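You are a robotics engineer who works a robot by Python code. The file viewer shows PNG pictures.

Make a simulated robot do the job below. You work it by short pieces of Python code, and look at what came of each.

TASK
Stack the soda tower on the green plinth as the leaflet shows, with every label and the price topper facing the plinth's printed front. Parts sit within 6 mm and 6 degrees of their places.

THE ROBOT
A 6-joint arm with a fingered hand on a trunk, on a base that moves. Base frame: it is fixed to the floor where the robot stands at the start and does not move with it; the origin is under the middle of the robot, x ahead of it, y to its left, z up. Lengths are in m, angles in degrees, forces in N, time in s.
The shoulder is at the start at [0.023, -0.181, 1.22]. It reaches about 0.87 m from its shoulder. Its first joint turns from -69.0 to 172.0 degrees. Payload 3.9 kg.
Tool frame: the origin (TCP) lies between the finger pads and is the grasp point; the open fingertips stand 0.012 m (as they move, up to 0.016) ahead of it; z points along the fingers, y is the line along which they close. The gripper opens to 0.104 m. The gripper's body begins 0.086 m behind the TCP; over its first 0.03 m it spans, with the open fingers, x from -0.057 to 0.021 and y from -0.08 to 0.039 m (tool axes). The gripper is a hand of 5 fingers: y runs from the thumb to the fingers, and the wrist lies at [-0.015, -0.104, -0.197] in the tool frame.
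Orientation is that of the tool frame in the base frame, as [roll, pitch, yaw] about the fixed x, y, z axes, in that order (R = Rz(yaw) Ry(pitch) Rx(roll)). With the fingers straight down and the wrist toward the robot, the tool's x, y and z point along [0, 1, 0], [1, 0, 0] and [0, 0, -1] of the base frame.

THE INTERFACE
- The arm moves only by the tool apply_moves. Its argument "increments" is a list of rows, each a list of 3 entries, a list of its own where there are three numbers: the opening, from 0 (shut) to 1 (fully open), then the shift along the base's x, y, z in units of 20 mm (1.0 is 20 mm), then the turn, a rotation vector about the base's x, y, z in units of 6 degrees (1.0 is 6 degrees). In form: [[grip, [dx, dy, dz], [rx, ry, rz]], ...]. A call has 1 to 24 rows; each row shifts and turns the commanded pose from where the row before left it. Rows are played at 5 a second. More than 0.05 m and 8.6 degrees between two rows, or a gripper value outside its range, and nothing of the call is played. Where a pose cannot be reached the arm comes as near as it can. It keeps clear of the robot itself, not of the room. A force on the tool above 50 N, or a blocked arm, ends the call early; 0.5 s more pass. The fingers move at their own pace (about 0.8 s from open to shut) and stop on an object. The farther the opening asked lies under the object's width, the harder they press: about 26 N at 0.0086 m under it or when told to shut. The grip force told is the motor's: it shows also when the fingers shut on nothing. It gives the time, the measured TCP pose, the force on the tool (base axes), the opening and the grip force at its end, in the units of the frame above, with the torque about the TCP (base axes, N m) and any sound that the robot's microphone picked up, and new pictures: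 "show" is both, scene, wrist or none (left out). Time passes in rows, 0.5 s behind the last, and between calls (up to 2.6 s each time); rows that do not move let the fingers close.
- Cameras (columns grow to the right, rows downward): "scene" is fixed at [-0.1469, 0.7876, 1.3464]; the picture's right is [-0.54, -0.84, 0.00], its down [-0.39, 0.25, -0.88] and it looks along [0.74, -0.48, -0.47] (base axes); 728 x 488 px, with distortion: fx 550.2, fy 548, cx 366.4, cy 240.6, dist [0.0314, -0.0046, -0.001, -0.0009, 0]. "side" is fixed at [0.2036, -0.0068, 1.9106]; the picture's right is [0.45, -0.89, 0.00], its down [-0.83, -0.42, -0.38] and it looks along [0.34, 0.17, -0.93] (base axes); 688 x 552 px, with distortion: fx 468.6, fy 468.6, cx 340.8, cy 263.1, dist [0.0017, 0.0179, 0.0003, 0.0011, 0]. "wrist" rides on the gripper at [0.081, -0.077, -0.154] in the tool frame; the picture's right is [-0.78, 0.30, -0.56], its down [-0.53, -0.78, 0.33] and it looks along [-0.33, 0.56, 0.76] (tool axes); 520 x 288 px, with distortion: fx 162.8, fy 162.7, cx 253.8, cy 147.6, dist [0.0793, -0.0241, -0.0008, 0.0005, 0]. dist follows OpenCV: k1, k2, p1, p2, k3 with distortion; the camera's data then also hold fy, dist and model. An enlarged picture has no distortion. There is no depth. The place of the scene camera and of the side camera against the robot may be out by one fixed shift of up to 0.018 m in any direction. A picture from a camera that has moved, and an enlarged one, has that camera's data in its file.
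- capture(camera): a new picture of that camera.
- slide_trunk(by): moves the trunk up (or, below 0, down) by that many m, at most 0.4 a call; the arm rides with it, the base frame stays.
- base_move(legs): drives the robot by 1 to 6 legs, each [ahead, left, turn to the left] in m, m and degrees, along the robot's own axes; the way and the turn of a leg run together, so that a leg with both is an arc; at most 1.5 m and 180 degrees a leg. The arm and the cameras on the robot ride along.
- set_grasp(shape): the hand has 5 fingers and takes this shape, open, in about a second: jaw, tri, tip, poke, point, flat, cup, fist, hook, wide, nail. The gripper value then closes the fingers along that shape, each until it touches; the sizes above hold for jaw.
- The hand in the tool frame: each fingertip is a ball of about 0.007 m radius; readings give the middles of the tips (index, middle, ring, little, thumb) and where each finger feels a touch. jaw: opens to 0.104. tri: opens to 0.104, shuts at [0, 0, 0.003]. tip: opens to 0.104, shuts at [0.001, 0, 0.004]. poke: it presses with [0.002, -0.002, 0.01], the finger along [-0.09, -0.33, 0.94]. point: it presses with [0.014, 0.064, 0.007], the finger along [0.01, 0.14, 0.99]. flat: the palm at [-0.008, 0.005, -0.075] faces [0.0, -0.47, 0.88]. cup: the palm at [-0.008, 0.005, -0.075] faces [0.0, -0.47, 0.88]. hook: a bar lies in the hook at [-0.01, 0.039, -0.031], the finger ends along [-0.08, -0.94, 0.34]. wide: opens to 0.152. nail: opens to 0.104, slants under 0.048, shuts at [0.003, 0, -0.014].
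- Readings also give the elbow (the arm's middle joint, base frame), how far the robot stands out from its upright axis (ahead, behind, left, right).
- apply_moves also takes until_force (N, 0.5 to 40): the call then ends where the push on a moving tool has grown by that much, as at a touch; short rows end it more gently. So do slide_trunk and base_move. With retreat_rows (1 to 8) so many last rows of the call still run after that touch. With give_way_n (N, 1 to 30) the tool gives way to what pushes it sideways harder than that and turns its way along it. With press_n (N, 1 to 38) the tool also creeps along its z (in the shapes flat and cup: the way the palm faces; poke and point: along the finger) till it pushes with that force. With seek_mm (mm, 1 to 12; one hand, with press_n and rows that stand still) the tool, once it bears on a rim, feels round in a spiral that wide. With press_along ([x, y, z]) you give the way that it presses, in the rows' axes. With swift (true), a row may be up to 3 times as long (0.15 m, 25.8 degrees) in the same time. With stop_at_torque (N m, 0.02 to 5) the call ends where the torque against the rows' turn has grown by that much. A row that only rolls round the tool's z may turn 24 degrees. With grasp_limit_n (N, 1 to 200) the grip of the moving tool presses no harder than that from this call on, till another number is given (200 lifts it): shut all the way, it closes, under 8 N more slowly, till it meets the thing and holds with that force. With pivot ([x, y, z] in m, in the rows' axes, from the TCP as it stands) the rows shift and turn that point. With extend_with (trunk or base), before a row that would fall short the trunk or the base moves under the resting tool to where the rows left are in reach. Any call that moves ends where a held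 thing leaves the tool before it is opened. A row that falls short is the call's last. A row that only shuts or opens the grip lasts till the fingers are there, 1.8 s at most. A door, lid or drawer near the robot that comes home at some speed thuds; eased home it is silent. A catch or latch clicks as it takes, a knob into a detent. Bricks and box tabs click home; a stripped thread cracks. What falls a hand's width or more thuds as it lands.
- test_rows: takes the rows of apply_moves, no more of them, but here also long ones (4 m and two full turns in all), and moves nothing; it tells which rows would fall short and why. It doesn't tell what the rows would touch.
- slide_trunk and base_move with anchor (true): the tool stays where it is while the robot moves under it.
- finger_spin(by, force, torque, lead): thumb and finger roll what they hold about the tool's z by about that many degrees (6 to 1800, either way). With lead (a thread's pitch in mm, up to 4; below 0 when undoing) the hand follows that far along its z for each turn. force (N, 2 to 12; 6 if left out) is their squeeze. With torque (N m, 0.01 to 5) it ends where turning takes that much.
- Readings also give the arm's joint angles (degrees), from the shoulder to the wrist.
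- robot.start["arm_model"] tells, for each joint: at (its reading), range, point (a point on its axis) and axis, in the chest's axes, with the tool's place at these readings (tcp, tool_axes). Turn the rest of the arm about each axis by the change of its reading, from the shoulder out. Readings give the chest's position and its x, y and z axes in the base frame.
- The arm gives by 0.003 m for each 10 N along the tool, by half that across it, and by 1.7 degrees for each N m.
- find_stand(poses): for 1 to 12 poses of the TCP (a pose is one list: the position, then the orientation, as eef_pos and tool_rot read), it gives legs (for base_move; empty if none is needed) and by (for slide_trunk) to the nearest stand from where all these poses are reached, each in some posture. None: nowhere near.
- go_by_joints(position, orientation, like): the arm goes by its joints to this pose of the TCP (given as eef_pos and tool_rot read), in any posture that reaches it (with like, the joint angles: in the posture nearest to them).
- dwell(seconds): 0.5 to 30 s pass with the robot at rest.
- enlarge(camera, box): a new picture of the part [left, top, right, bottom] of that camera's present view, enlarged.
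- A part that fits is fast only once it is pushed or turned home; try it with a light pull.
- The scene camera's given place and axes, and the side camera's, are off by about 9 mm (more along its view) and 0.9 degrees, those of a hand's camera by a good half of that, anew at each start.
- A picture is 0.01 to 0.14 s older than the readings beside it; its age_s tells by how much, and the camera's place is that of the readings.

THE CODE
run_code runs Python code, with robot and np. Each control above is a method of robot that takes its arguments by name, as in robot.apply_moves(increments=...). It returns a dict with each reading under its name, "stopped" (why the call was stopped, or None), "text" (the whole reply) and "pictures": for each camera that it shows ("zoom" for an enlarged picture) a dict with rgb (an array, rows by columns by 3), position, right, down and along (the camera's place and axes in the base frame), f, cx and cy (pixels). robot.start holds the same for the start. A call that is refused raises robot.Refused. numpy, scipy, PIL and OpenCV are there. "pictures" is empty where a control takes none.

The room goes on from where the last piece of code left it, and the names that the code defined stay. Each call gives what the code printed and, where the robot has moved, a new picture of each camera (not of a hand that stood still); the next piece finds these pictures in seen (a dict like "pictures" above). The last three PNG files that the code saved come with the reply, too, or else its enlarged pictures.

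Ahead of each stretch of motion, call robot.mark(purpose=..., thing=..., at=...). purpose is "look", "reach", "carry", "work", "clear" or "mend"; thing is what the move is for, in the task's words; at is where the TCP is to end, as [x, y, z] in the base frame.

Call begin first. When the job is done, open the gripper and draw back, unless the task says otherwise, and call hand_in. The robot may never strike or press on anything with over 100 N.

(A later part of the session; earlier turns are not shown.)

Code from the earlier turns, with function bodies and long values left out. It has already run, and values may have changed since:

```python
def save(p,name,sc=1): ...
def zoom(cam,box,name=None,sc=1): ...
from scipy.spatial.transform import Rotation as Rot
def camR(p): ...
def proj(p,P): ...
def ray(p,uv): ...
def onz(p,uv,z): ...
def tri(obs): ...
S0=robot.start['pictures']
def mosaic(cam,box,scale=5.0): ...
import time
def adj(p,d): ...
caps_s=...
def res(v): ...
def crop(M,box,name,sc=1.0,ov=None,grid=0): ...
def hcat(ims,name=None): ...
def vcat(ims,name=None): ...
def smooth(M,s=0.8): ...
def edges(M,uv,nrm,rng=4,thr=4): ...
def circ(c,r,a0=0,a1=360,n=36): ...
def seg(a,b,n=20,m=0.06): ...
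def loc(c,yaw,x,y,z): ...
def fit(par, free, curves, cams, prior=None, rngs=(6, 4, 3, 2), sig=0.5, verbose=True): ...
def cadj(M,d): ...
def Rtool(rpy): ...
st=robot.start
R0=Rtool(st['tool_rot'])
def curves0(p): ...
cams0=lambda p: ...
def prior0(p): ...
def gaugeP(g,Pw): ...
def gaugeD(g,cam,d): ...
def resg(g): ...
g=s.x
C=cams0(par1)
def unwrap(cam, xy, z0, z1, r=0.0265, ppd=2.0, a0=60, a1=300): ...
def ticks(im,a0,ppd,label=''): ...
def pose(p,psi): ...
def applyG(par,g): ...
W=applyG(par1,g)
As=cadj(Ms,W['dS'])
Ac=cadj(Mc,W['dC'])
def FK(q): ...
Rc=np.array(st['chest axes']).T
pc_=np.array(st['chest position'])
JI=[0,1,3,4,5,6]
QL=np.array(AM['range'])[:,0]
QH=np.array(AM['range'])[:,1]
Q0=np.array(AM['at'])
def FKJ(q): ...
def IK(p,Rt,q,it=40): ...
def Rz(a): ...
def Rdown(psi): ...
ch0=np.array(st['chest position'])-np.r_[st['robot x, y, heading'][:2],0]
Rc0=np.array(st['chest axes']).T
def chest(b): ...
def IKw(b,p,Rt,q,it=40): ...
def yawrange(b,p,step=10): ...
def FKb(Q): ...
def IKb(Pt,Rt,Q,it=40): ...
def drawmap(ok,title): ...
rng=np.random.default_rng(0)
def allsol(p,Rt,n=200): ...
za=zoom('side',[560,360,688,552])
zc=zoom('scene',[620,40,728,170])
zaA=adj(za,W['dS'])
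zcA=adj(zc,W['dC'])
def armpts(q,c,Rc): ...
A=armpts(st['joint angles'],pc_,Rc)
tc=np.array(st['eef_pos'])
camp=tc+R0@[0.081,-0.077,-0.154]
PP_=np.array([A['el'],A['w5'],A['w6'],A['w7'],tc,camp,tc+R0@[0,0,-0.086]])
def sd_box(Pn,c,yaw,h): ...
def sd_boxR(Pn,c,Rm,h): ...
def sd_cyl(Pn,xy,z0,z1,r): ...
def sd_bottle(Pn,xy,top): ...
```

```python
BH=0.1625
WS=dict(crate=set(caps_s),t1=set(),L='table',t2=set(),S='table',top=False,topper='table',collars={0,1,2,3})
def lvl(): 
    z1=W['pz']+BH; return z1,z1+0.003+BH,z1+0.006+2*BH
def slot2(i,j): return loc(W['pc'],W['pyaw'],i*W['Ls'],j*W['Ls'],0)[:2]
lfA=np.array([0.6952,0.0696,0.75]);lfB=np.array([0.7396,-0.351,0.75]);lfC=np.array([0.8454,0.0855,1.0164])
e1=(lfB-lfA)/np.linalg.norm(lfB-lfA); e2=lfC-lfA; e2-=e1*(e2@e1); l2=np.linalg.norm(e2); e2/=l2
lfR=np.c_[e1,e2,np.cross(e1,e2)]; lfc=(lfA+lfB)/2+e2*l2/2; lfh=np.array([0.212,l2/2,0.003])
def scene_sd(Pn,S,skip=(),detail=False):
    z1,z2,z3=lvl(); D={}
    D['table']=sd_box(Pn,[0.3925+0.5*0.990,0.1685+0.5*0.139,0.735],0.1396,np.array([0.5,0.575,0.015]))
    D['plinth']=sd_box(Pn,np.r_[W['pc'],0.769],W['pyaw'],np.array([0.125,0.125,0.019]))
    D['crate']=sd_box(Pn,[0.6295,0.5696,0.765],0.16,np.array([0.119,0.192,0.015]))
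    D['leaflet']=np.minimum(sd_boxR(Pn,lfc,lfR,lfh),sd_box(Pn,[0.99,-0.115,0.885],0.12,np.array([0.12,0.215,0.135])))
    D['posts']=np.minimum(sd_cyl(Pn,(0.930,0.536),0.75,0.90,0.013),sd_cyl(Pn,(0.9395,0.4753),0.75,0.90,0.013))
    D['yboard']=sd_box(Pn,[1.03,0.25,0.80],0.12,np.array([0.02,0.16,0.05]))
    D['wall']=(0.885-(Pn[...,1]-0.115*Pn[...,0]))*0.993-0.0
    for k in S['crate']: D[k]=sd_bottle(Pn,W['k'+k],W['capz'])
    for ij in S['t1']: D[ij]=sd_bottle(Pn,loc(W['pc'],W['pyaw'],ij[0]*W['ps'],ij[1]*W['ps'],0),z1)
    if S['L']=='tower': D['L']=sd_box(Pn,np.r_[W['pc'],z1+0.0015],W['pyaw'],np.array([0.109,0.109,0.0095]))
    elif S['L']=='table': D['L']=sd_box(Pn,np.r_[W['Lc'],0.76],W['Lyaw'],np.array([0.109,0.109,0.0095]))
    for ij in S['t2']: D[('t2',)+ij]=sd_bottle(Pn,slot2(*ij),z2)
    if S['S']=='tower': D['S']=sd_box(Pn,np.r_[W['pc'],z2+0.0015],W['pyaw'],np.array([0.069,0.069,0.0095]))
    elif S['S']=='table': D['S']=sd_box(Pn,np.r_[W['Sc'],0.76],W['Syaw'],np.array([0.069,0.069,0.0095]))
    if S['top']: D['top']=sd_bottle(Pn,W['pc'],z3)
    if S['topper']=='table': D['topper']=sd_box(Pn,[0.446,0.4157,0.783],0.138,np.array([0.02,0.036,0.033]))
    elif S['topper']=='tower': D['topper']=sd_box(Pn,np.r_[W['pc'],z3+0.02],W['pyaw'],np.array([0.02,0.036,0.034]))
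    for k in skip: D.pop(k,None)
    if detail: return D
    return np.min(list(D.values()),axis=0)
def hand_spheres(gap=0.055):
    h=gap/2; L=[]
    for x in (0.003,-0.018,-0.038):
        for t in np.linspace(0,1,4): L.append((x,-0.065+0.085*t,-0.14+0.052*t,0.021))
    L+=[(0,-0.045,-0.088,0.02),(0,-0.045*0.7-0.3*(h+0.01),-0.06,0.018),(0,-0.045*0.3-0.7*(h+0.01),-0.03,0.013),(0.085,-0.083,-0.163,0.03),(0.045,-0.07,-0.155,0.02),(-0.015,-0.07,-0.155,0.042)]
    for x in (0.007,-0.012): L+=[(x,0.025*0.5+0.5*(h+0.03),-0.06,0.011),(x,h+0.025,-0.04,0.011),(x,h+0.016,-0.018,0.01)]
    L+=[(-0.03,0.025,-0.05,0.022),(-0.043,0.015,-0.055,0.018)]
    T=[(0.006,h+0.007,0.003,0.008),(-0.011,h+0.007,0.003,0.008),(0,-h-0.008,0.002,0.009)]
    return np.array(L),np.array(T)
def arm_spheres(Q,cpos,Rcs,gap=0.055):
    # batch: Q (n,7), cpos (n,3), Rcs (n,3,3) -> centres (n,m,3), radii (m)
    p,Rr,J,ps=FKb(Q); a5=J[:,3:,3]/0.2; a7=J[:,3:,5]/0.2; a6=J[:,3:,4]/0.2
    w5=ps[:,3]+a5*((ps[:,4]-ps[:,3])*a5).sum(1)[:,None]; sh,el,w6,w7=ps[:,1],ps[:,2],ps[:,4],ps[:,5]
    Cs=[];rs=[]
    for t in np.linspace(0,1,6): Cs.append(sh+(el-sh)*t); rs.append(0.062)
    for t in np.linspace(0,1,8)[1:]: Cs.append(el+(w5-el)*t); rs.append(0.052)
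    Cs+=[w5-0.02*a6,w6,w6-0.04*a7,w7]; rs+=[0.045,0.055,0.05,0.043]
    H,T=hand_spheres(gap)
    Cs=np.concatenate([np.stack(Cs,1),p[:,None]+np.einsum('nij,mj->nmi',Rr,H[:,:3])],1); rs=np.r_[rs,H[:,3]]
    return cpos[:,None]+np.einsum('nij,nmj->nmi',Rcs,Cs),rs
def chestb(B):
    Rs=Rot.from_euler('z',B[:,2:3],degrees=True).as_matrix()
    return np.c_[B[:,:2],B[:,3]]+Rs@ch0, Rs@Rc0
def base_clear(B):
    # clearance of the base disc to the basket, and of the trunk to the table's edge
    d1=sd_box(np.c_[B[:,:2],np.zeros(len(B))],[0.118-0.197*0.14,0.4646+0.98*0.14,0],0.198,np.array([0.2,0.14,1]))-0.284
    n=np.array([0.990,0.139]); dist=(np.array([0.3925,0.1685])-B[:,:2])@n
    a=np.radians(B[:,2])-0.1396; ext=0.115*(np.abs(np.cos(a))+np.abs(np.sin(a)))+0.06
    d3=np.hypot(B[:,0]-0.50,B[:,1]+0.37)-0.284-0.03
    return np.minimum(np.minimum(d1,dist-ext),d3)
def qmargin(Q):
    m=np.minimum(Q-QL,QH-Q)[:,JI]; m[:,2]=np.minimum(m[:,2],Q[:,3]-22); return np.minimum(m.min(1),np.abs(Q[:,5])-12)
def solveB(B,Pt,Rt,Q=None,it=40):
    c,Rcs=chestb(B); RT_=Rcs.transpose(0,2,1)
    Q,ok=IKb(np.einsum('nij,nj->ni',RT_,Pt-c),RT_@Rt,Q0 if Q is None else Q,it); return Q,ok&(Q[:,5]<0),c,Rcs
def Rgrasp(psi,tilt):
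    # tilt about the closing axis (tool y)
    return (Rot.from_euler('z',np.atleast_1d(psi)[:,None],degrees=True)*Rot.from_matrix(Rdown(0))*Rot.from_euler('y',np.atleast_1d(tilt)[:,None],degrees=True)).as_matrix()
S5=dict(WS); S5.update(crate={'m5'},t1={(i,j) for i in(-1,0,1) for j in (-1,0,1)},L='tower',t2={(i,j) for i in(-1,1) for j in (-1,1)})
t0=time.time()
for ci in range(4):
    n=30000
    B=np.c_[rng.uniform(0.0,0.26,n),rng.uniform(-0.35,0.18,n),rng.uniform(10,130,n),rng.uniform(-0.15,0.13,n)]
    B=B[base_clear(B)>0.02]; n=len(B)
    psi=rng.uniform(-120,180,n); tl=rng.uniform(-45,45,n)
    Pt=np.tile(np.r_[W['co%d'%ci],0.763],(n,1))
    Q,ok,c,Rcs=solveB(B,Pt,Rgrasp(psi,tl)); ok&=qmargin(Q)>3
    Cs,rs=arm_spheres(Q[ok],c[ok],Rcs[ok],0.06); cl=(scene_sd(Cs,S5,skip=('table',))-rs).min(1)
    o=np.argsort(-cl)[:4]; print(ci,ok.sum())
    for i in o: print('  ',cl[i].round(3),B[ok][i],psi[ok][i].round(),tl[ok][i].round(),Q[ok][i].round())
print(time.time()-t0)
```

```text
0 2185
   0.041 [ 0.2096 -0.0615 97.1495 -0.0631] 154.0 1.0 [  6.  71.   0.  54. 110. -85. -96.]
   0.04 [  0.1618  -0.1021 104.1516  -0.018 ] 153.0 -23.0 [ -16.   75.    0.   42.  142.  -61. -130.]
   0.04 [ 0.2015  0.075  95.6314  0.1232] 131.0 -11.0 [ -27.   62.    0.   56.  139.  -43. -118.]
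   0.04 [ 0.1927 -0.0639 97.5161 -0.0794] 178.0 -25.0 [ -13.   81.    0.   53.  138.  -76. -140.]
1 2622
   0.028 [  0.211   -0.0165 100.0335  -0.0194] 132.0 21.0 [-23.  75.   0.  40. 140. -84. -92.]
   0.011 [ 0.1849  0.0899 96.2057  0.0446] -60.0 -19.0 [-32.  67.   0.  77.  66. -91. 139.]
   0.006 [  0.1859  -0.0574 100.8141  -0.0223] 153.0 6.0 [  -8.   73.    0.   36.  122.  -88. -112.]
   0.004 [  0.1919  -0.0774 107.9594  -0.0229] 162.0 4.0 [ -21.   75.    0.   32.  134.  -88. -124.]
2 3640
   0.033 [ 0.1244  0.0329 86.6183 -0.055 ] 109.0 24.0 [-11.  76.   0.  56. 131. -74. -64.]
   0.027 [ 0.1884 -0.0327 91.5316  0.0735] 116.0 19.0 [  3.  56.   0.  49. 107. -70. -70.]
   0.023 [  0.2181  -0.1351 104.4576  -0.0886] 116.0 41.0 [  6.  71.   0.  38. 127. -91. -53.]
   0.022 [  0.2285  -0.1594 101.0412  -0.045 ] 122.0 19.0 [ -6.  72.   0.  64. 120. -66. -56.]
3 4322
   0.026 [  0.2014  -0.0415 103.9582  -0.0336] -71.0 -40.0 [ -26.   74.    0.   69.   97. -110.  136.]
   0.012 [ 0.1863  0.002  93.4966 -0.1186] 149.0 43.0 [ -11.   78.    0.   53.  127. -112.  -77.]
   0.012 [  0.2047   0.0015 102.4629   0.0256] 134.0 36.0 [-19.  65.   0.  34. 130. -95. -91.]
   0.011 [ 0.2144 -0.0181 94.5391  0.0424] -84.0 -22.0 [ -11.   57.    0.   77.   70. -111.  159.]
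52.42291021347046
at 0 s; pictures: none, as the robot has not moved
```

```python
def tabloc(d,s): return np.array([0.3925,0.1685])+d*np.array([0.990,0.139])+s*np.array([-0.139,0.990])
def rel(p): d=np.array(p[:2])-[0.3925,0.1685]; return d@[0.990,0.139],d@[-0.139,0.990]
print('topper',rel([0.446,0.4157]),'crate',rel([0.5416,0.3603]),rel([0.4841,0.7386]))
spots=[tabloc(0.085,0.33),tabloc(0.085,0.395),tabloc(0.085,0.46),tabloc(0.085,0.525)]
def stand_scan(B,targets,psis,S,gap=0.055,skip=()):
    # best score over psi for each target (list of TCP heights must all work)
    n=len(B); out=[];best=[]
    for xy,zs in targets:
        BB=np.repeat(B,len(psis),0); ps=np.tile(psis,n)+BB[:,2]; Rt=Rgrasp(ps,0*ps); sc=np.full(len(BB),99.); Q=None
        for z in zs:
            Q,ok,c,Rcs=solveB(BB,np.tile(np.r_[xy,z],(len(BB),1)),Rt,Q,25)
            Cs,rs=arm_spheres(Q,c,Rcs,gap); cl=(scene_sd(Cs,S,skip=('table',)+tuple(skip))-rs).min(1)
            sc=np.minimum(sc,np.where(ok,np.minimum(qmargin(Q),cl*700),-50))
        sc=sc.reshape(n,-1); out.append(sc.max(1)); best.append(ps.reshape(n,-1)[np.arange(n),sc.argmax(1)])
    return np.array(out).T,np.array(best).T
B=np.array([(x,y,h,dz) for x in (0.12,0.15,0.18) for y in (0.12,0.145) for h in (65,75,85,92) for dz in (0,0.06,0.12)]); B=B[base_clear(B)>0.02]; print(len(B))
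T=[(W['co%d'%i],(0.763,0.83)) for i in range(4)]+[(s_,(0.763,0.83)) for s_ in spots]
t0=time.time(); sc,bp=stand_scan(B,T,np.arange(-75,76,15.),WS,0.06); print(time.time()-t0)
for i in np.argsort(-sc.min(1))[:8]: print(B[i],base_clear(B[i:i+1]).round(3),sc[i].round(),bp[i].round())
```

```text
topper (np.float64(0.0873258), np.float64(0.2372915)) crate (np.float64(0.17426919999999996), np.float64(0.1691571)) (np.float64(0.16992789999999997), np.float64(0.5516666))
54
3.8101887702941895
[ 0.15   0.145 65.     0.06 ] [0.024] [36. 44. 19.  1.  4. 12.  9.  5.] [ 35.   5.  95. -10. 140. 125. 125. 110.]
[ 0.12   0.145 65.     0.06 ] [0.03] [34. 43. 23.  1.  4. 13. 11.  9.] [ 35.   5.  95. -10. 140. 110. 125. 110.]
[ 0.15  0.12 65.    0.06] [0.028] [37. 46. 23.  1.  4. 11.  9.  3.] [ 35.   5.  95. -10. 140. 125. 125.  95.]
[ 0.12  0.12 65.    0.06] [0.054] [36. 45. 23.  1.  4. 12. 11.  1.] [ 35.   5.  95. -10. 140. 125. 125.  80.]
[ 0.12   0.145 75.     0.12 ] [0.03] [22. 34. 18. -0. 10. 24. 20. 15.] [ 30.   0. 105.   0.  45. 105. 105.  90.]
[ 0.15   0.145 75.     0.12 ] [0.033] [24. 31. 16. -0.  5. 19. 16. 15.] [ 30.   0. 105.   0.  60. 105. 105. 105.]
[ 0.15  0.12 75.    0.12] [0.036] [26. 39. 18. -0.  5. 18. 16. -5.] [ 30.   0. 105.   0.  60. 105. 105.  90.]
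[ 0.15   0.145 75.     0.06 ] [0.033] [ 24.  -8.   6. -10.   5.  18.  15.  16.] [105. 135. 135. 150.  60. 105. 105. 120.]
at 0 s; pictures: none, as the robot has not moved
```

```python
robot.mark(purpose='reach',thing='yellow collar',at=[float(W['co3'][0]),float(W['co3'][1]),0.765])
r=robot.set_grasp(shape='tri'); print(r['text'])
zc=zoom('scene',[620,60,728,170],'a.png',1.6)
```

```text
clock: 0.9
eef_pos: [0.5316, -0.4699, 0.9389]
tool_rot: [-179.8, -0.1, 90.0]
force: [0.4, -0.7, 0.0]
wrist_torque: [0.02, -0.01, 0.03]
finger_gap: 0.1021
grip_force: 0.2
shape: tri
fingertips: [[0.008, 0.0582, 0.003], [-0.0093, 0.0589, 0.0044], [-0.0251, -0.0078, -0.0504], [-0.0361, -0.0097, -0.0558], [0.0007, -0.059, 0.0018]]
joint angles: [26.1, 45.3, 0.0, 94.8, 44.5, -79.9, 3.4]
elbow: [0.1433, -0.4151, 1.0182]
trunk travel left (down, up): [-0.325, 0.132]
robot x, y, heading: [0.0051, 0.0016, 0.1]
stands out: [0.607, 0.284, 0.284, 0.533]
chest position: [-0.0159, -0.0039, 1.2209]
chest axes: [[0.9988, 0.0002, -0.0485], [0.0, 1.0, 0.0037], [0.0485, -0.0037, 0.9988]]
at 1 s; pictures: scene, wrist, side, a.png
```

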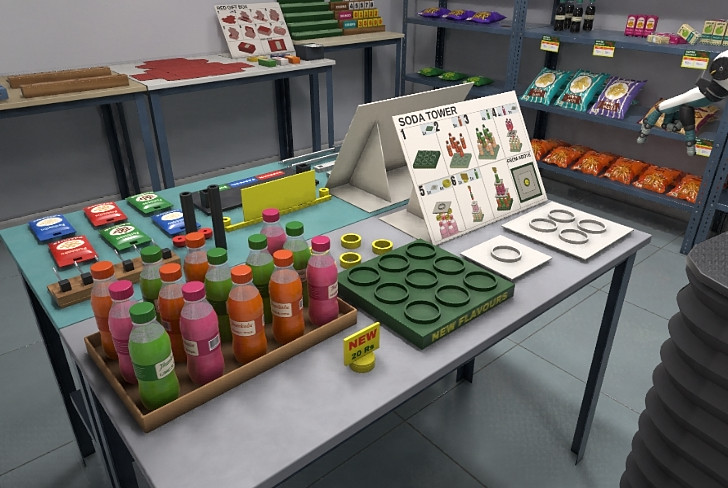

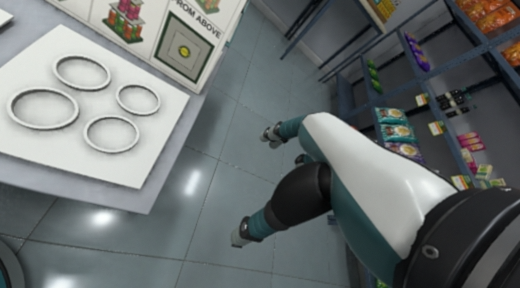

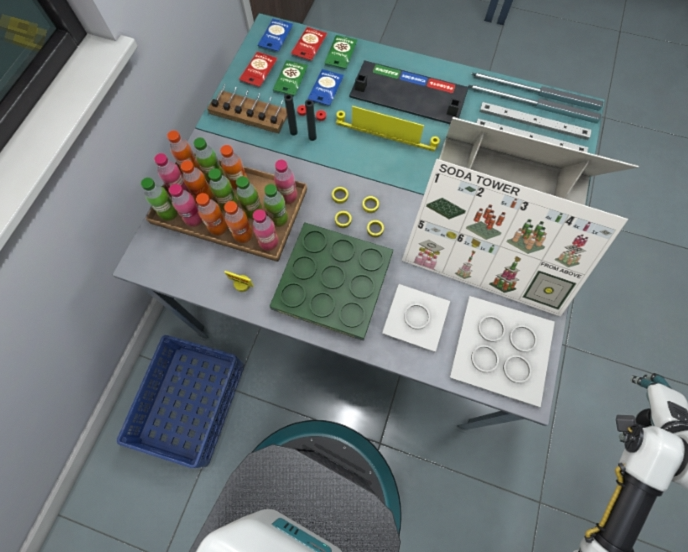

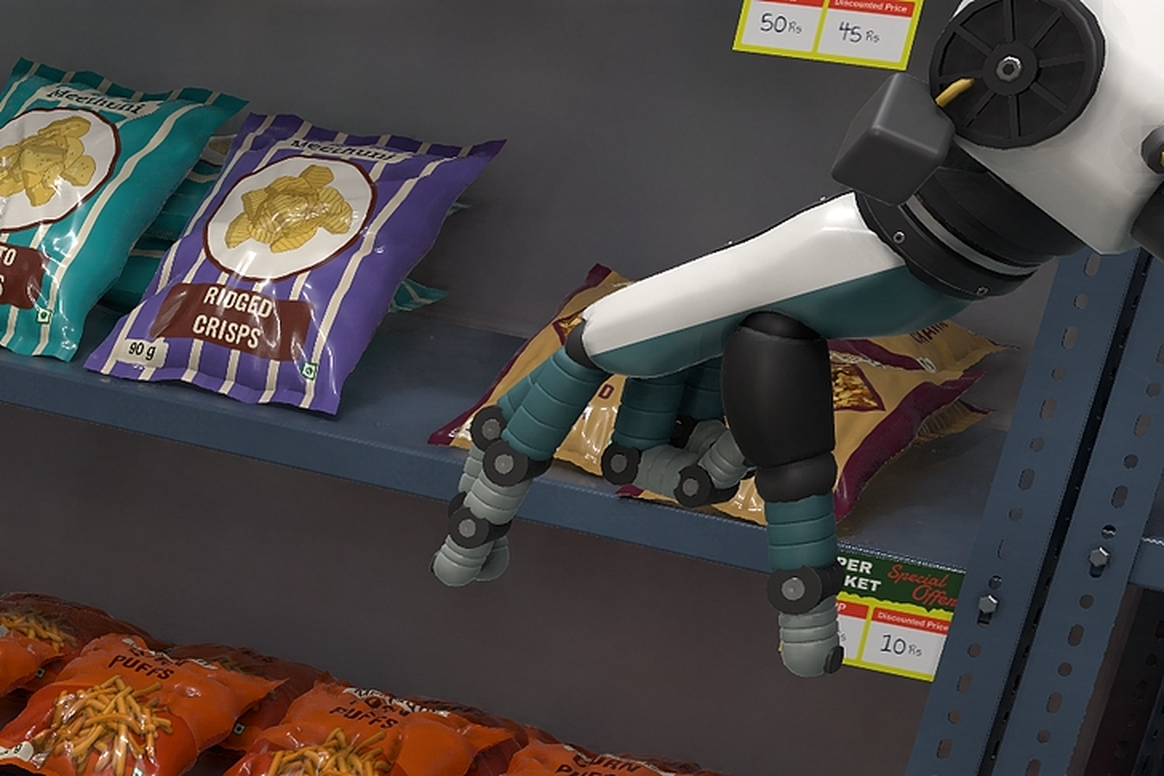

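```python
def hand_spheres(gap=0.055):
    h=gap/2; L=[]
    for x in (0.003,-0.018,-0.038):
        for t in np.linspace(0,1,4): L.append((x,-0.065+0.085*t,-0.14+0.052*t,0.021))
    L+=[(0,-0.045,-0.088,0.02),(0,-0.045*0.7-0.3*(h+0.01),-0.06,0.018),(0,-0.045*0.3-0.7*(h+0.01),-0.03,0.013),(0.085,-0.083,-0.163,0.03),(0.045,-0.07,-0.155,0.02),(-0.015,-0.07,-0.155,0.042)]
    for x in (0.008,-0.010): L+=[(x,0.025*0.5+0.5*(h+0.02),-0.06,0.011),(x,0.6*h+0.03,-0.04,0.011),(x,0.85*h+0.018,-0.018,0.01)]
    L+=[(-0.028,0.03,-0.042,0.011),(-0.027,0.008,-0.038,0.011),(-0.042,0.015,-0.052,0.014)]
    T=[(0.008,h+0.007,0.003,0.008),(-0.009,h+0.007,0.004,0.008),(0,-h-0.008,0.002,0.009)]
    return np.array(L),np.array(T)
def detail(b,p,psi,S,gap=0.055,skip=('table',),tilt=0.,q=None):
    Q,ok,c,Rcs=solveB(np.array([b],float),np.array([p],float),Rgrasp([psi],[tilt]),q,60)
    Cs,rs=arm_spheres(Q,c,Rcs,gap); D=scene_sd(Cs[0],S,skip,True)
    o=sorted([(round(float((v-rs).min()),3),k,int((v-rs).argmin())) for k,v in D.items()],key=lambda t:t[0])[:2]
    return bool(ok[0]),Q[0][JI].round().astype(int).tolist(),o
for psi in (-30,-15,0,15,30,60,90,105,120,140):
    print(psi,detail((0.13,0.14,72,0.12),np.r_[W['co3'],0.765],psi,WS,0.06))
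spots=[tabloc(0.065,0.325),tabloc(0.065,0.385),tabloc(0.065,0.445),tabloc(0.065,0.505)]
B=np.array([(x,y,h,dz) for x in (0.06,0.09,0.12,0.15) for y in (0.12,0.14) for h in (65,70,75,80) for dz in (0.06,0.09,0.125)]); B=B[base_clear(B)>0.02]
T=[(W['co%d'%i],(0.765,0.83)) for i in range(4)]+[(s_,(0.765,0.83)) for s_ in spots]
sc,bp=stand_scan(B,T,np.arange(-90,76,15.),WS,0.06)
for i in np.argsort(-np.sort(sc,1)[:,:3].sum(1))[:6]: print(B[i],base_clear(B[i:i+1]).round(3),sc[i].round(),bp[i].round())
B=np.array([(x,y,h,0.125) for x in (-0.06,-0.03,0,0.03,0.06,0.09,0.12,0.15) for y in (0.1,0.12,0.14) for h in (55,60,65,70,75,80)]); B=B[base_clear(B)>0.02]
sc,bp=stand_scan(B,[(s_,(0.765,0.95,1.15)) for s_ in spots],np.arange(-90,76,15.),S5,0.06)
print('later')
for i in np.argsort(-sc.min(1))[:6]: print(B[i],base_clear(B[i:i+1]).round(3),sc[i].round(),bp[i].round())
```

```text
-30 (True, [-17, 37, 82, 0, -74, 111], [(0.008, 'plinth', 31), (0.034, 'leaflet', 28)])
-15 (True, [-23, 39, 85, -2, -63, 104], [(0.003, 'plinth', 31), (0.034, 'leaflet', 28)])
0 (True, [-28, 42, 86, -3, -51, 97], [(0.001, 'plinth', 31), (0.039, 'leaflet', 28)])
15 (True, [-33, 45, 85, -3, -38, 90], [(0.001, 'plinth', 31), (0.038, 'leaflet', 27)])
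30 (True, [-36, 48, 83, -2, -25, 81], [(0.003, 'plinth', 31), (0.034, 'leaflet', 26)])
60 (True, [-38, 55, 83, 46, -9, 17], [(0.014, 'leaflet', 25), (0.015, 'plinth', 31)])
90 (True, [-27, 62, 69, 123, -33, -79], [(-0.011, 'leaflet', 16), (0.035, 'plinth', 31)])
105 (True, [-18, 59, 60, 119, -49, -93], [(-0.034, 'leaflet', 14), (0.03, 'plinth', 37)])
120 (True, [-6, 56, 50, 110, -65, -105], [(-0.046, 'leaflet', 14), (0.019, 'plinth', 37)])
140 (True, [17, 50, 26, 89, -84, -128], [(-0.032, 'leaflet', 15), (0.008, 'plinth', 37)])
[ 0.06  0.14 70.    0.06] [0.023] [28. 42. 21.  3. 13. 27. 23. 20.] [ 55.  -5.  85. -20.  55. 115. 115. 115.]
[ 0.06  0.14 70.    0.09] [0.023] [26. 35. 21.  4. 14. 27. 23. 17.] [ 25.  -5.  85.  70.  55. 115. 115. 100.]
[ 0.06  0.12 75.    0.09] [0.042] [24. 34. 23.  2. 12. 29. 28. 20.] [ 60. -15.  90. -15.  60. 105. 120.  90.]
[ 0.09   0.14  75.     0.125] [0.029] [19. 36. 18.  2. 12. 28. 25. 19.] [ 30. -15.  90. -15.  60. 120. 120. 105.]
[ 0.09  0.12 75.    0.09] [0.048] [27. 44. 18.  2. 12. 28. 25. 19.] [ 75. -15. 105. -15.  60. 120. 120. 105.]
[ 0.06  0.12 70.    0.06] [0.042] [29. 41. 21.  3. 12. 26. 22. 16.] [ 55.  -5.  85. -20.  55. 115. 115. 100.]
later
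[ 0.03   0.12  80.     0.125] [0.037] [ 7.  9.  8. 13.] [155. 110.  50.  80.]
[ 0.     0.12  80.     0.125] [0.031] [ 6. 13. 10.  6.] [155. 110.  95.  80.]
[ 0.06   0.14  70.     0.125] [0.023] [3. 5. 8. 8.] [40. 55. 70. 85.]
[ 0.09   0.12  75.     0.125] [0.048] [ 2.  5.  8. 11.] [45. 60. 75. 90.]
[ 0.12   0.1   80.     0.125] [0.074] [ 2.  5.  9. 11.] [35. 50. 65. 95.]
[ 0.06   0.12  75.     0.125] [0.042] [ 1.  6. 11.  5.] [30. 30. 60. 75.]
at 1 s; pictures: none, as the robot has not moved
```

```python
cur=r
def upd(r):
    global cur
    if r.get('eef_pos') is not None: cur=r
    return r
def psi_of(Rm): return np.degrees(np.arctan2(Rm[1,1],Rm[0,1]))
def brief(r=None):
    r=r or cur
    print('t',r['clock'],'tcp',r['eef_pos'],'rot',r['tool_rot'],'psi %.1f'%psi_of(Rtool(r['tool_rot'])),'F',r['force'],'gap',r['finger_gap'],'gf',r['grip_force'],'q',r['joint angles'],'base',r['robot x, y, heading'],'ch',r['chest position'],'STOP:' if r['stopped'] else '',r['stopped'] or '')
    extra=[l for l in r['text'].split('\n') if l.split(':')[0] not in ('clock','eef_pos','tool_rot','force','wrist_torque','finger_gap','grip_force','shape','fingertips','joint angles','elbow','trunk travel left (down, up)','robot x, y, heading','stands out','chest position','chest axes')]
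    if extra: print('   ',extra)
GMAX=0.1025
def plan(wps,start=None,vmax=0.2,wmax=40.,acc=0.45,blend=0.04):
    # wps: list of dict(p,psi,g=opening m,v=speed cap on the way to it,b=blend)
    if start is None: start=dict(p=np.array(cur['eef_pos']),psi=psi_of(Rtool(cur['tool_rot'])),g=GRIP[0])
    k=vmax/wmax; N=[np.r_[start['p'],start['psi']*k,start['g']]]; V=[];Bl=[]
    for w in wps:
        N.append(np.r_[w['p'],w['psi']*k if w.get('psi') is not None else N[-1][3],w.get('g',N[-1][4])]); V.append(w.get('v',vmax)); Bl.append(w.get('b',blend))
    N=np.array(N); dist=lambda d: np.maximum(np.linalg.norm(d[...,:3],axis=-1),np.abs(d[...,3]))
    L=np.maximum(dist(np.diff(N,axis=0)),1e-6); D=[N[0]];VV=[V[0]]; a=N[0]
    for i in range(len(L)):
        last=i==len(L)-1
        bi=0 if last else min(Bl[i],L[i]*(0.5 if i else 0.8),L[i+1]*(0.5 if i+1<len(L)-1 else 0.8))
        e=N[i+1]-(N[i+1]-N[i])*bi/L[i]
        n=max(2,int(dist(e-a)/0.001))
        for t in np.linspace(0,1,n+1)[1:]: D.append(a+(e-a)*t); VV.append(V[i])
        if not last:
            a=N[i+1]+(N[i+2]-N[i+1])*bi/L[i+1]
            u1=(N[i+1]-N[i])[:4]/L[i];u2=(N[i+2]-N[i+1])[:4]/L[i+1]; vc=np.sqrt(acc*1.5*max(2*bi,0.002)/max(np.linalg.norm((u2-u1)[:3]),1e-3))
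            for t in np.linspace(0,1,max(3,int(2*bi/0.001)))[1:]: D.append((1-t)**2*e+2*t*(1-t)*N[i+1]+t*t*a); VV.append(min(vc,V[i] if t<0.5 else V[i+1]))
    D=np.array(D); ds=np.maximum(dist(np.diff(D,axis=0)),1e-7); v=np.array(VV); v[0]=0.01; v[-1]=0.008
    for i in range(len(ds)): v[i+1]=min(v[i+1],np.sqrt(v[i]**2+2*acc*ds[i]))
    for i in range(len(ds))[::-1]: v[i]=min(v[i],np.sqrt(v[i+1]**2+2*acc*ds[i]))
    t=np.r_[0,np.cumsum(2*ds/(v[1:]+v[:-1]))]; n=max(1,int(np.ceil(t[-1]/0.2))); ts=np.linspace(0,t[-1],n+1)
    Pp=np.array([np.interp(ts,t,D[:,j]) for j in range(5)]).T; Pp[:,3]/=k
    return Pp
def check(Pp,S,skip=(),held=None,ch=None,q=None,quiet=False):
    # held: list of spheres (dx,dy,dz,r) about the TCP, base axes
    if ch is None: ch=(np.array(cur['chest position']),np.array(cur['chest axes']).T)
    q=np.array(cur['joint angles'] if q is None else q,float); Qs=[];oks=[]
    tt=np.arange(0,len(Pp)-0.99,0.5); Pd=np.array([np.interp(tt,np.arange(len(Pp)),Pp[:,j]) for j in range(5)]).T
    for x in Pd:
        q,ok=IKw(ch,x[:3],Rdown(x[3]),q,30); Qs.append(q); oks.append(ok)
    Qs=np.array(Qs); n=len(Qs); gap=max(0.03,Pd[:,4].max())
    Cs,rs=arm_spheres(Qs,np.tile(ch[0],(n,1)),np.tile(ch[1],(n,1,1)),min(gap,0.062))
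    out=clear_report(Cs,rs,Pd[:,:3],np.array([Rdown(a) for a in Pd[:,3]]),np.maximum(Pd[:,4],0.03),S,skip,held)
    dq=np.abs(np.diff(Qs,axis=0)).max()*2 if n>1 else 0
    if not quiet: print('  rows',len(Pp)-1,'IK',all(oks),'qmargin %.0f'%qmargin(Qs).min(),'dq/row %.0f'%dq,'qend',Qs[-1][JI].round().astype(int).tolist(),out)
    return all(oks),Qs,out
def clear_report(Cs,rs,Pt,Rs,gaps,S,skip,held):
    out={}
    def worst(Cs,rs,sk):
        D=scene_sd(Cs,S,sk,True); k=min(D,key=lambda k:(D[k]-rs).min()); m=D[k]-rs; i=np.unravel_index(m.argmin(),m.shape)
        return (round(float(m.min()),3),k,int(i[0]),int(i[1]))
    out['arm']=worst(Cs,rs,tuple(skip))
    T=np.array([hand_spheres(g_)[1] for g_ in gaps]); out['tips']=worst(Pt[:,None]+np.einsum('nij,nmj->nmi',Rs,T[...,:3]),T[0,:,3],tuple(skip)+('table',))
    if held is not None:
        H=np.array(held); out['held']=worst(Pt[:,None]+H[:,:3],H[:,3],tuple(skip)+('table','plinth','crate'))
    return out
GRIP=[GMAX]
def rows_of(Pp,level=True):
    rows=[]; Rp=Rtool(cur['tool_rot']); n=len(Pp)-1
    err=Rot.from_matrix(Rdown(Pp[0,3]).T@Rp).as_rotvec()
    for i in range(1,n+1):
        f=max(0,1-i/min(n,6)) if level else 1
        Rn=Rdown(Pp[i,3])@Rot.from_rotvec(err*f).as_matrix()
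        rv=np.degrees(Rot.from_matrix(Rn@Rp.T).as_rotvec()); Rp=Rn
        rows.append([float(np.clip(Pp[i,4]/GMAX,0,1)),((Pp[i,:3]-Pp[i-1,:3])/0.02).tolist(),(rv/6).tolist()])
    return rows
def run(Pp,tail=(),level=True,**kw):
    rows=rows_of(Pp,level)+[[float(g_/GMAX),[0,0,0],[0,0,0]] for g_ in tail]
    nb=int(np.ceil(len(rows)/24)); sz=int(np.ceil(len(rows)/nb))
    for i in range(0,len(rows),sz):
        r=upd(robot.apply_moves(increments=rows[i:i+sz],**kw))
        if r['stopped']: break
    GRIP[0]=rows[-1][0]*GMAX; brief(); return r
def leg_to(b,b0=None):
    b0=cur['robot x, y, heading'] if b0 is None else b0
    d=Rz(-b0[2])[:2,:2]@(np.array(b[:2])-b0[:2]); th=np.radians(b[2]-b0[2])
    Vm=np.eye(2) if abs(th)<1e-6 else np.array([[np.sin(th),np.cos(th)-1],[1-np.cos(th),np.sin(th)]])/th
    v=np.linalg.solve(Vm,d); return [float(v[0]),float(v[1]),float(np.degrees(th))]
def leg_path(leg,b0,n=20):
    out=[]
    for t in np.linspace(0,1,n+1):
        th=np.radians(leg[2])*t; Vm=np.eye(2) if abs(th)<1e-6 else np.array([[np.sin(th),np.cos(th)-1],[1-np.cos(th),np.sin(th)]])/th
        out.append(np.r_[np.array(b0[:2])+Rz(b0[2])[:2,:2]@Vm@np.array(leg[:2])*t,b0[2]+leg[2]*t])
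    return np.array(out)
def check_base(b,S,held=None,b0=None,q=None,ch=None,gap=0.055,skip=(),quiet=False):
    b0=np.array(cur['robot x, y, heading'] if b0 is None else b0[:3],float); q=np.array(cur['joint angles'] if q is None else q,float)
    if ch is None: ch=(np.array(cur['chest position']),np.array(cur['chest axes']).T)
    Bp=leg_path(leg_to(b,b0),b0); cl=Rz(-b0[2])@(ch[0]-[b0[0],b0[1],0]); Rl=Rz(-b0[2])@ch[1]
    cs=np.array([np.r_[x[:2],0]+Rz(x[2])@cl for x in Bp]); Rs=np.array([Rz(x[2])@Rl for x in Bp])
    Cs,rs=arm_spheres(np.tile(q,(len(Bp),1)),cs,Rs,gap); p,Rr,_,_=FKJ(q); Pt=cs+Rs@p
    out=clear_report(Cs,rs,Pt,Rs@Rr,[gap]*len(Bp),S,skip,held); out['base']=round(float(base_clear(Bp).min()),3)
    if not quiet: print('  base leg',np.round(leg_to(b,b0),3),'tcp end',Pt[-1].round(3),out)
    return out,(cs[-1],Rs[-1])
def carry_rel(p,psi,b_from,b_to):
    # pose that, held while the base goes from b_from to b_to, ends as (p,psi)
    l=Rz(-b_to[2])@(np.array(p)-[b_to[0],b_to[1],0]); return Rz(b_from[2])@l+[b_from[0],b_from[1],0], psi-b_to[2]+b_from[2]
BS=(0.09,0.12,75,0.125)
for i in range(4):
    for psi in (-30,0,30,55,80):
        print(i,psi,detail(BS,np.r_[W['co%d'%i],0.765],psi,WS,0.058),detail(BS,np.r_[W['co%d'%i],0.85],psi,WS,0.058)[:2])
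for s_ in spots:
    for psi in (60,80,100,120): print(s_.round(3),psi,detail(BS,np.r_[s_,0.765],psi,WS,0.058),detail(BS,np.r_[s_,0.85],psi,WS,0.058)[:2])
```

```text
0 -30 (True, [28, 29, 29, -13, -59, 98], [(-0.006, 'm5', 12), (-0.001, 'b5', 32)]) (True, [16, 36, 60, -2, -80, 95])
0 0 (True, [12, 33, 49, -3, -47, 75], [(0.002, 'b5', 32), (0.023, 'm5', 32)]) (True, [2, 43, 73, 7, -63, 76])
0 30 (True, [5, 39, 54, 19, -32, 38], [(0.045, 'm5', 32), (0.062, 'b5', 32)]) (True, [-8, 51, 76, 24, -43, 51])
0 55 (True, [7, 44, 51, 59, -30, -15], [(0.053, 'crate', 37), (0.08, 'plinth', 31)]) (True, [-9, 56, 74, 54, -33, 10])
0 80 (False, [34, 45, 13, 86, -49, -82], [(0.034, 'crate', 37), (0.055, 'b5', 36)]) (True, [1, 58, 61, 88, -44, -44])
1 -30 (True, [8, 37, 48, 0, -62, 99], [(0.071, 'b5', 32), (0.075, 'plinth', 31)]) (True, [-4, 48, 73, 12, -77, 102])
1 0 (True, [-5, 41, 59, 6, -44, 79], [(0.067, 'plinth', 31), (0.076, 'leaflet', 28)]) (True, [-21, 57, 81, 17, -54, 90])
1 30 (True, [-11, 46, 60, 28, -25, 42], [(0.049, 'leaflet', 14), (0.07, 'plinth', 31)]) (True, [-33, 64, 79, 24, -26, 71])
1 55 (True, [-7, 52, 55, 80, -25, -25], [(0.007, 'leaflet', 14), (0.08, 'plinth', 31)]) (True, [-34, 70, 77, 70, -13, 13])
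1 80 (False, [15, 52, 25, 102, -51, -83], [(-0.017, 'leaflet', 14), (0.079, 'plinth', 31)]) (True, [-16, 69, 59, 118, -38, -62])
2 -30 (True, [4, 30, 64, -6, -74, 104], [(0.008, 'plinth', 31), (0.017, 'b5', 32)]) (True, [-3, 39, 84, 3, -89, 105])
2 0 (True, [-8, 34, 73, -3, -56, 85], [(0.0, 'plinth', 31), (0.03, 'm5', 32)]) (True, [-17, 47, 93, 7, -68, 91])
2 30 (True, [-15, 40, 75, 8, -34, 60], [(0.002, 'plinth', 31), (0.076, 'f5', 32)]) (True, [-31, 59, 93, 13, -40, 78])
2 55 (True, [-17, 46, 75, 41, -24, 16], [(0.012, 'plinth', 31), (0.078, 'crate', 36)]) (True, [-37, 66, 90, 27, -19, 53])
2 80 (True, [-11, 52, 66, 89, -32, -47], [(0.026, 'plinth', 31), (0.052, 'leaflet', 14)]) (True, [-33, 74, 86, 97, -17, -28])
3 -30 (True, [-12, 39, 73, 4, -70, 110], [(0.009, 'plinth', 31), (0.034, 'leaflet', 28)]) (True, [-27, 56, 94, 19, -78, 121])
3 0 (True, [-24, 44, 77, 2, -47, 95], [(0.001, 'plinth', 31), (0.039, 'leaflet', 28)]) (True, [-50, 72, 97, 12, -49, 124])
3 30 (True, [-31, 48, 74, 6, -22, 75], [(0.004, 'plinth', 31), (0.034, 'leaflet', 26)]) (False, [-65, 82, 81, -37, -17, 160])
3 55 (True, [-32, 54, 75, 54, -11, 13], [(0.013, 'plinth', 31), (0.019, 'leaflet', 25)]) (False, [-54, 72, 79, 9, 0, 80])
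3 80 (True, [-22, 60, 60, 121, -31, -72], [(-0.003, 'leaflet', 16), (0.028, 'plinth', 31)]) (False, [-50, 86, 69, 164, -25, -96])
[0.412 0.499] 60 (True, [2, -6, 83, -19, -48, 21], [(0.017, 'topper', 30), (0.061, 'crate', 41)]) (True, [2, -8, 100, -17, -63, 15])
[0.412 0.499] 80 (True, [2, -1, 87, 3, -50, -6], [(0.003, 'topper', 30), (0.059, 'crate', 43)]) (True, [2, -1, 103, 2, -66, -6])
[0.412 0.499] 100 (True, [5, 4, 87, 22, -56, -31], [(-0.006, 'topper', 30), (0.061, 'crate', 43)]) (True, [4, 6, 103, 21, -70, -24])
[0.412 0.499] 120 (True, [9, 9, 83, 37, -65, -53], [(-0.003, 'topper', 30), (0.043, 'f5', 14)]) (True, [8, 11, 100, 36, -77, -43])
[0.403 0.559] 60 (True, [12, -8, 71, -23, -46, 25], [(0.06, 'crate', 41), (0.061, 'f3', 28)]) (True, [11, -10, 88, -21, -61, 17])
[0.403 0.559] 80 (True, [12, -4, 75, -1, -48, -5], [(0.054, 'topper', 30), (0.058, 'crate', 43)]) (True, [12, -5, 92, -2, -64, -6])
[0.403 0.559] 100 (True, [15, 1, 75, 19, -54, -32], [(0.051, 'topper', 30), (0.06, 'crate', 43)]) (True, [14, 1, 92, 17, -69, -26])
[0.403 0.559] 120 (True, [20, 5, 70, 34, -63, -55], [(0.04, 'f4', 14), (0.054, 'f3', 25)]) (True, [18, 6, 87, 32, -76, -45])
[0.395 0.618] 60 (True, [23, -9, 54, -28, -41, 31], [(0.059, 'crate', 41), (0.063, 'f2', 28)]) (True, [21, -12, 74, -24, -58, 22])
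[0.395 0.618] 80 (True, [23, -6, 59, -4, -43, -3], [(0.057, 'crate', 43), (0.064, 'f2', 28)]) (True, [21, -7, 78, -5, -60, -4])
[0.395 0.618] 100 (True, [26, -2, 58, 17, -49, -32], [(0.059, 'crate', 43), (0.067, 'f2', 27)]) (True, [24, -2, 78, 14, -65, -27])
[0.395 0.618] 120 (True, [33, 2, 50, 32, -57, -58], [(0.039, 'f3', 14), (0.057, 'f4', 14)]) (True, [29, 2, 72, 28, -72, -48])
[0.387 0.677] 60 (True, [39, -10, 25, -38, -32, 45], [(0.058, 'crate', 41), (0.058, 'f1', 28)]) (True, [33, -12, 56, -27, -52, 28])
[0.387 0.677] 80 (True, [39, -7, 33, -8, -32, 3], [(0.056, 'crate', 43), (0.057, 'f1', 28)]) (True, [32, -9, 60, -7, -53, -1])
[0.387 0.677] 100 (True, [44, -4, 28, 19, -37, -35], [(0.058, 'crate', 43), (0.062, 'f1', 27)]) (True, [35, -5, 59, 12, -58, -27])
[0.387 0.677] 120 (False, [45, -1, 31, 31, -49, -59], [(0.055, 'f3', 14), (0.059, 'f2', 14)]) (True, [42, -1, 51, 27, -64, -51])
at 1 s; pictures: none, as the robot has not moved
```

```python
_sd0=scene_sd
def scene_sd(Pn,S,skip=(),detail=False):
    D=_sd0(Pn,S,skip,True)
    for k,xy in S.get('colpos',{}).items():
        if ('col',k) not in skip: D[('col',k)]=sd_cyl(Pn,xy,0.75,0.766,0.0227)
    return D if detail else np.min(list(D.values()),axis=0)
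WS['colpos']={i:W['co%d'%i] for i in range(4)}
spots=[tabloc(0.108,0.43),tabloc(0.042,0.435),tabloc(0.108,0.35),tabloc(0.042,0.355)]
def colpath(ci,psi0,spot,psi1):
    a=W['co%d'%ci]
    return [dict(p=np.r_[a,0.81],psi=psi0,b=0.03),dict(p=[0.60,0.27,0.825],psi=psi0+(psi1-psi0)*0.35,b=0.08),dict(p=[0.47,0.33,0.85],psi=psi0+(psi1-psi0)*0.75,b=0.06),dict(p=[0.425,0.45,0.85],psi=psi1,b=0.05),dict(p=np.r_[spot,0.82],psi=psi1,b=0.02),dict(p=np.r_[spot,0.766],psi=psi1,v=0.06)]
for b in [(0.09,0.12,75,0.125),(0.06,0.125,68,0.125),(0.06,0.125,68,0.08),(0.03,0.12,70,0.08),(0.03,0.12,70,0.04)]:
    print(b,base_clear(np.array([b])))
    for ci,p0,sp,p1 in [(0,30,0,55),(1,15,1,55),(2,45,2,55),(2,-25,2,55),(3,-28,3,50),(3,55,3,55)]:
        Pp=plan(colpath(ci,p0,spots[sp],p1),dict(p=np.r_[W['co%d'%ci],0.765],psi=p0,g=0.056))
        q,ok=IKw(b,Pp[0,:3],Rdown(p0),[0,40,0,60,10,-45,60],80)
        print(ci,p0,end=''); check(Pp,WS,skip=[('col',ci),'table'],held=[(0,0,0,0.023)],ch=chest(b),q=q)
```

```text
(0.09, 0.12, 75, 0.125) [0.0483]
0 30  rows 23 IK True qmargin 17 dq/row 11 qend [24, -5, 53, -26, -42, 35] {'arm': (0.016, 'crate', 46, 40), 'tips': (0.01, ('col', 2), 0, 2), 'held': (0.009, 'topper', 28, 0)}
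1 15  rows 24 IK True qmargin 9 dq/row 10 qend [20, -12, 57, -35, -44, 39] {'arm': (0.021, ('col', 3), 0, 31), 'tips': (0.012, ('col', 3), 0, 2), 'held': (0.009, 'topper', 29, 0)}
2 45  rows 20 IK True qmargin 14 dq/row 10 qend [10, -3, 74, -20, -47, 28] {'arm': (0.008, 'plinth', 0, 31), 'tips': (0.009, 'plinth', 5, 2), 'held': (0.006, 'topper', 25, 0)}
2 -25  rows 20 IK True qmargin 18 dq/row 12 qend [10, -3, 74, -20, -47, 28] {'arm': (0.006, 'plinth', 0, 31), 'tips': (0.009, 'plinth', 3, 2), 'held': (0.007, 'topper', 26, 0)}
3 -28  rows 21 IK True qmargin 9 dq/row 11 qend [6, -12, 76, -34, -48, 38] {'arm': (0.009, 'plinth', 0, 31), 'tips': (0.01, 'plinth', 5, 2), 'held': (0.007, 'topper', 27, 0)}
3 55  rows 21 IK True qmargin -8 dq/row 36 qend [6, -11, 77, -30, -47, 31] {'arm': (0.01, ('col', 1), 0, 40), 'tips': (0.009, ('col', 1), 0, 1), 'held': (0.006, 'topper', 27, 0)}
(0.06, 0.125, 68, 0.125) [0.0375]
0 30  rows 23 IK True qmargin 11 dq/row 15 qend [31, -8, 43, -26, -37, 31] {'arm': (0.016, 'crate', 46, 40), 'tips': (0.01, ('col', 2), 0, 2), 'held': (0.009, 'topper', 28, 0)}
1 15  rows 24 IK True qmargin 7 dq/row 12 qend [25, -14, 50, -35, -40, 35] {'arm': (0.021, ('col', 3), 0, 31), 'tips': (0.012, ('col', 3), 0, 2), 'held': (0.009, 'topper', 29, 0)}
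2 45  rows 20 IK True qmargin 17 dq/row 9 qend [15, -5, 68, -18, -45, 21] {'arm': (0.008, 'plinth', 0, 31), 'tips': (0.009, 'plinth', 5, 2), 'held': (0.006, 'topper', 25, 0)}
2 -25  rows 20 IK True qmargin 17 dq/row 13 qend [15, -5, 68, -18, -45, 21] {'arm': (0.006, 'plinth', 0, 31), 'tips': (0.009, 'plinth', 3, 2), 'held': (0.007, 'topper', 26, 0)}
3 -28  rows 21 IK True qmargin 8 dq/row 10 qend [10, -14, 71, -32, -46, 32] {'arm': (0.009, 'plinth', 0, 31), 'tips': (0.01, 'plinth', 5, 2), 'held': (0.007, 'topper', 27, 0)}
3 55  rows 21 IK True qmargin 9 dq/row 18 qend [10, -13, 72, -27, -45, 24] {'arm': (0.01, ('col', 1), 0, 40), 'tips': (0.009, ('col', 1), 0, 1), 'held': (0.006, 'topper', 27, 0)}
(0.06, 0.125, 68, 0.08) [0.0375]
0 30  rows 23 IK True qmargin 13 dq/row 13 qend [28, -9, 57, -22, -48, 24] {'arm': (0.016, 'crate', 46, 40), 'tips': (0.01, ('col', 2), 0, 2), 'held': (0.009, 'topper', 28, 0)}
1 15  rows 24 IK True qmargin 5 dq/row 10 qend [23, -16, 62, -32, -49, 27] {'arm': (0.021, ('col', 3), 0, 31), 'tips': (0.012, ('col', 3), 0, 2), 'held': (0.009, 'topper', 29, 0)}
2 45  rows 20 IK True qmargin 16 dq/row 11 qend [14, -6, 78, -16, -54, 18] {'arm': (0.008, 'plinth', 0, 31), 'tips': (0.009, 'plinth', 5, 2), 'held': (0.006, 'topper', 25, 0)}
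2 -25  rows 20 IK True qmargin 16 dq/row 12 qend [14, -6, 78, -16, -54, 18] {'arm': (0.006, 'plinth', 0, 31), 'tips': (0.009, 'plinth', 3, 2), 'held': (0.007, 'topper', 26, 0)}
3 -28  rows 21 IK True qmargin 6 dq/row 11 qend [9, -15, 81, -30, -54, 26] {'arm': (0.009, 'plinth', 0, 31), 'tips': (0.01, 'plinth', 5, 2), 'held': (0.007, 'topper', 27, 0)}
3 55  rows 21 IK True qmargin 2 dq/row 24 qend [9, -15, 82, -26, -54, 19] {'arm': (0.01, ('col', 1), 0, 40), 'tips': (0.009, ('col', 1), 0, 1), 'held': (0.006, 'topper', 27, 0)}
(0.03, 0.12, 70, 0.08) [0.0365]
0 30  rows 23 IK True qmargin 17 dq/row 15 qend [30, -4, 55, -18, -47, 24] {'arm': (0.016, 'crate', 46, 40), 'tips': (0.01, ('col', 2), 0, 2), 'held': (0.009, 'topper', 28, 0)}
1 15  rows 24 IK True qmargin 11 dq/row 12 qend [24, -11, 62, -26, -50, 27] {'arm': (0.021, ('col', 3), 0, 31), 'tips': (0.012, ('col', 3), 0, 2), 'held': (0.009, 'topper', 29, 0)}
2 45  rows 20 IK True qmargin 22 dq/row 11 qend [16, 0, 76, -11, -54, 19] {'arm': (0.008, 'plinth', 0, 31), 'tips': (0.009, 'plinth', 5, 2), 'held': (0.006, 'topper', 25, 0)}
2 -25  rows 20 IK True qmargin 23 dq/row 13 qend [16, 0, 76, -11, -54, 19] {'arm': (0.006, 'plinth', 0, 31), 'tips': (0.009, 'plinth', 3, 2), 'held': (0.007, 'topper', 26, 0)}
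3 -28  rows 21 IK True qmargin 12 dq/row 11 qend [11, -10, 80, -25, -55, 27] {'arm': (0.009, 'plinth', 0, 31), 'tips': (0.01, 'plinth', 5, 2), 'held': (0.007, 'topper', 27, 0)}
3 55  rows 21 IK True qmargin 1 dq/row 28 qend [11, -9, 82, -20, -55, 20] {'arm': (0.01, ('col', 1), 0, 40), 'tips': (0.009, ('col', 1), 0, 1), 'held': (0.006, 'topper', 27, 0)}
(0.03, 0.12, 70, 0.04) [0.0365]
0 30  rows 23 IK True qmargin 18 dq/row 14 qend [29, -4, 64, -16, -55, 21] {'arm': (0.016, 'crate', 46, 40), 'tips': (0.01, ('col', 2), 0, 2), 'held': (0.009, 'topper', 28, 0)}
1 15  rows 24 IK True qmargin 10 dq/row 13 qend [24, -12, 70, -25, -57, 23] {'arm': (0.021, ('col', 3), 0, 31), 'tips': (0.012, ('col', 3), 0, 2), 'held': (0.009, 'topper', 29, 0)}
2 45  rows 20 IK False qmargin 0 dq/row 41 qend [-66, 147, 93, -3, -31, 172] {'arm': (-0.022, 'f3', 32, 37), 'tips': (0.009, 'plinth', 5, 2), 'held': (0.006, 'topper', 25, 0)}
2 -25  rows 20 IK True qmargin 20 dq/row 13 qend [16, 0, 84, -10, -61, 17] {'arm': (0.006, 'plinth', 0, 31), 'tips': (0.009, 'plinth', 3, 2), 'held': (0.007, 'topper', 26, 0)}
3 -28  rows 21 IK True qmargin 11 dq/row 12 qend [11, -11, 88, -24, -62, 23] {'arm': (0.009, 'plinth', 0, 31), 'tips': (0.01, 'plinth', 5, 2), 'held': (0.007, 'topper', 27, 0)}
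3 55  rows 21 IK False qmargin -9 dq/row 96 qend [11, -10, 89, -20, -62, 17] {'arm': (0.01, ('col', 1), 0, 40), 'tips': (0.009, ('col', 1), 0, 1), 'held': (0.006, 'topper', 27, 0)}
at 1 s; pictures: none, as the robot has not moved
```

```python
r=upd(robot.slide_trunk(by=0.12)); print(r['text'])
BS=(0.04,0.12,70)
check_base(BS,WS,gap=0.1);
```

```text
clock: 3.0
eef_pos: [0.5317, -0.4698, 1.0561]
tool_rot: [179.8, 0.0, 90.0]
force: [0.0, 0.2, -0.1]
wrist_torque: [0.03, -0.01, 0.01]
finger_gap: 0.1021
grip_force: 0.1
shape: tri
fingertips: [[0.008, 0.0582, 0.003], [-0.0093, 0.0589, 0.0044], [-0.0249, -0.0075, -0.055], [-0.0362, -0.0081, -0.062], [-0.0001, -0.0603, 0.0026]]
joint angles: [26.4, 42.4, 0.0, 91.5, 42.1, -80.2, 0.9]
elbow: [0.145, -0.4047, 1.1371]
trunk travel left (down, up): [-0.445, 0.012]
robot x, y, heading: [0.0051, 0.0016, 0.1]
stands out: [0.608, 0.284, 0.284, 0.533]
chest position: [-0.0286, -0.0051, 1.3409]
chest axes: [[1.0, 0.0, -0.0018], [0.0, 1.0, 0.0038], [0.0018, -0.0038, 1.0]]
  base leg [ 0.103  0.082 69.9  ] tcp end [0.661 0.453 1.06 ] {'arm': (0.067, 'leaflet', 12, 40), 'tips': (0.054, 'leaflet', 12, 1), 'base': 0.038}
at 3 s; pictures: scene, wrist, side
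```

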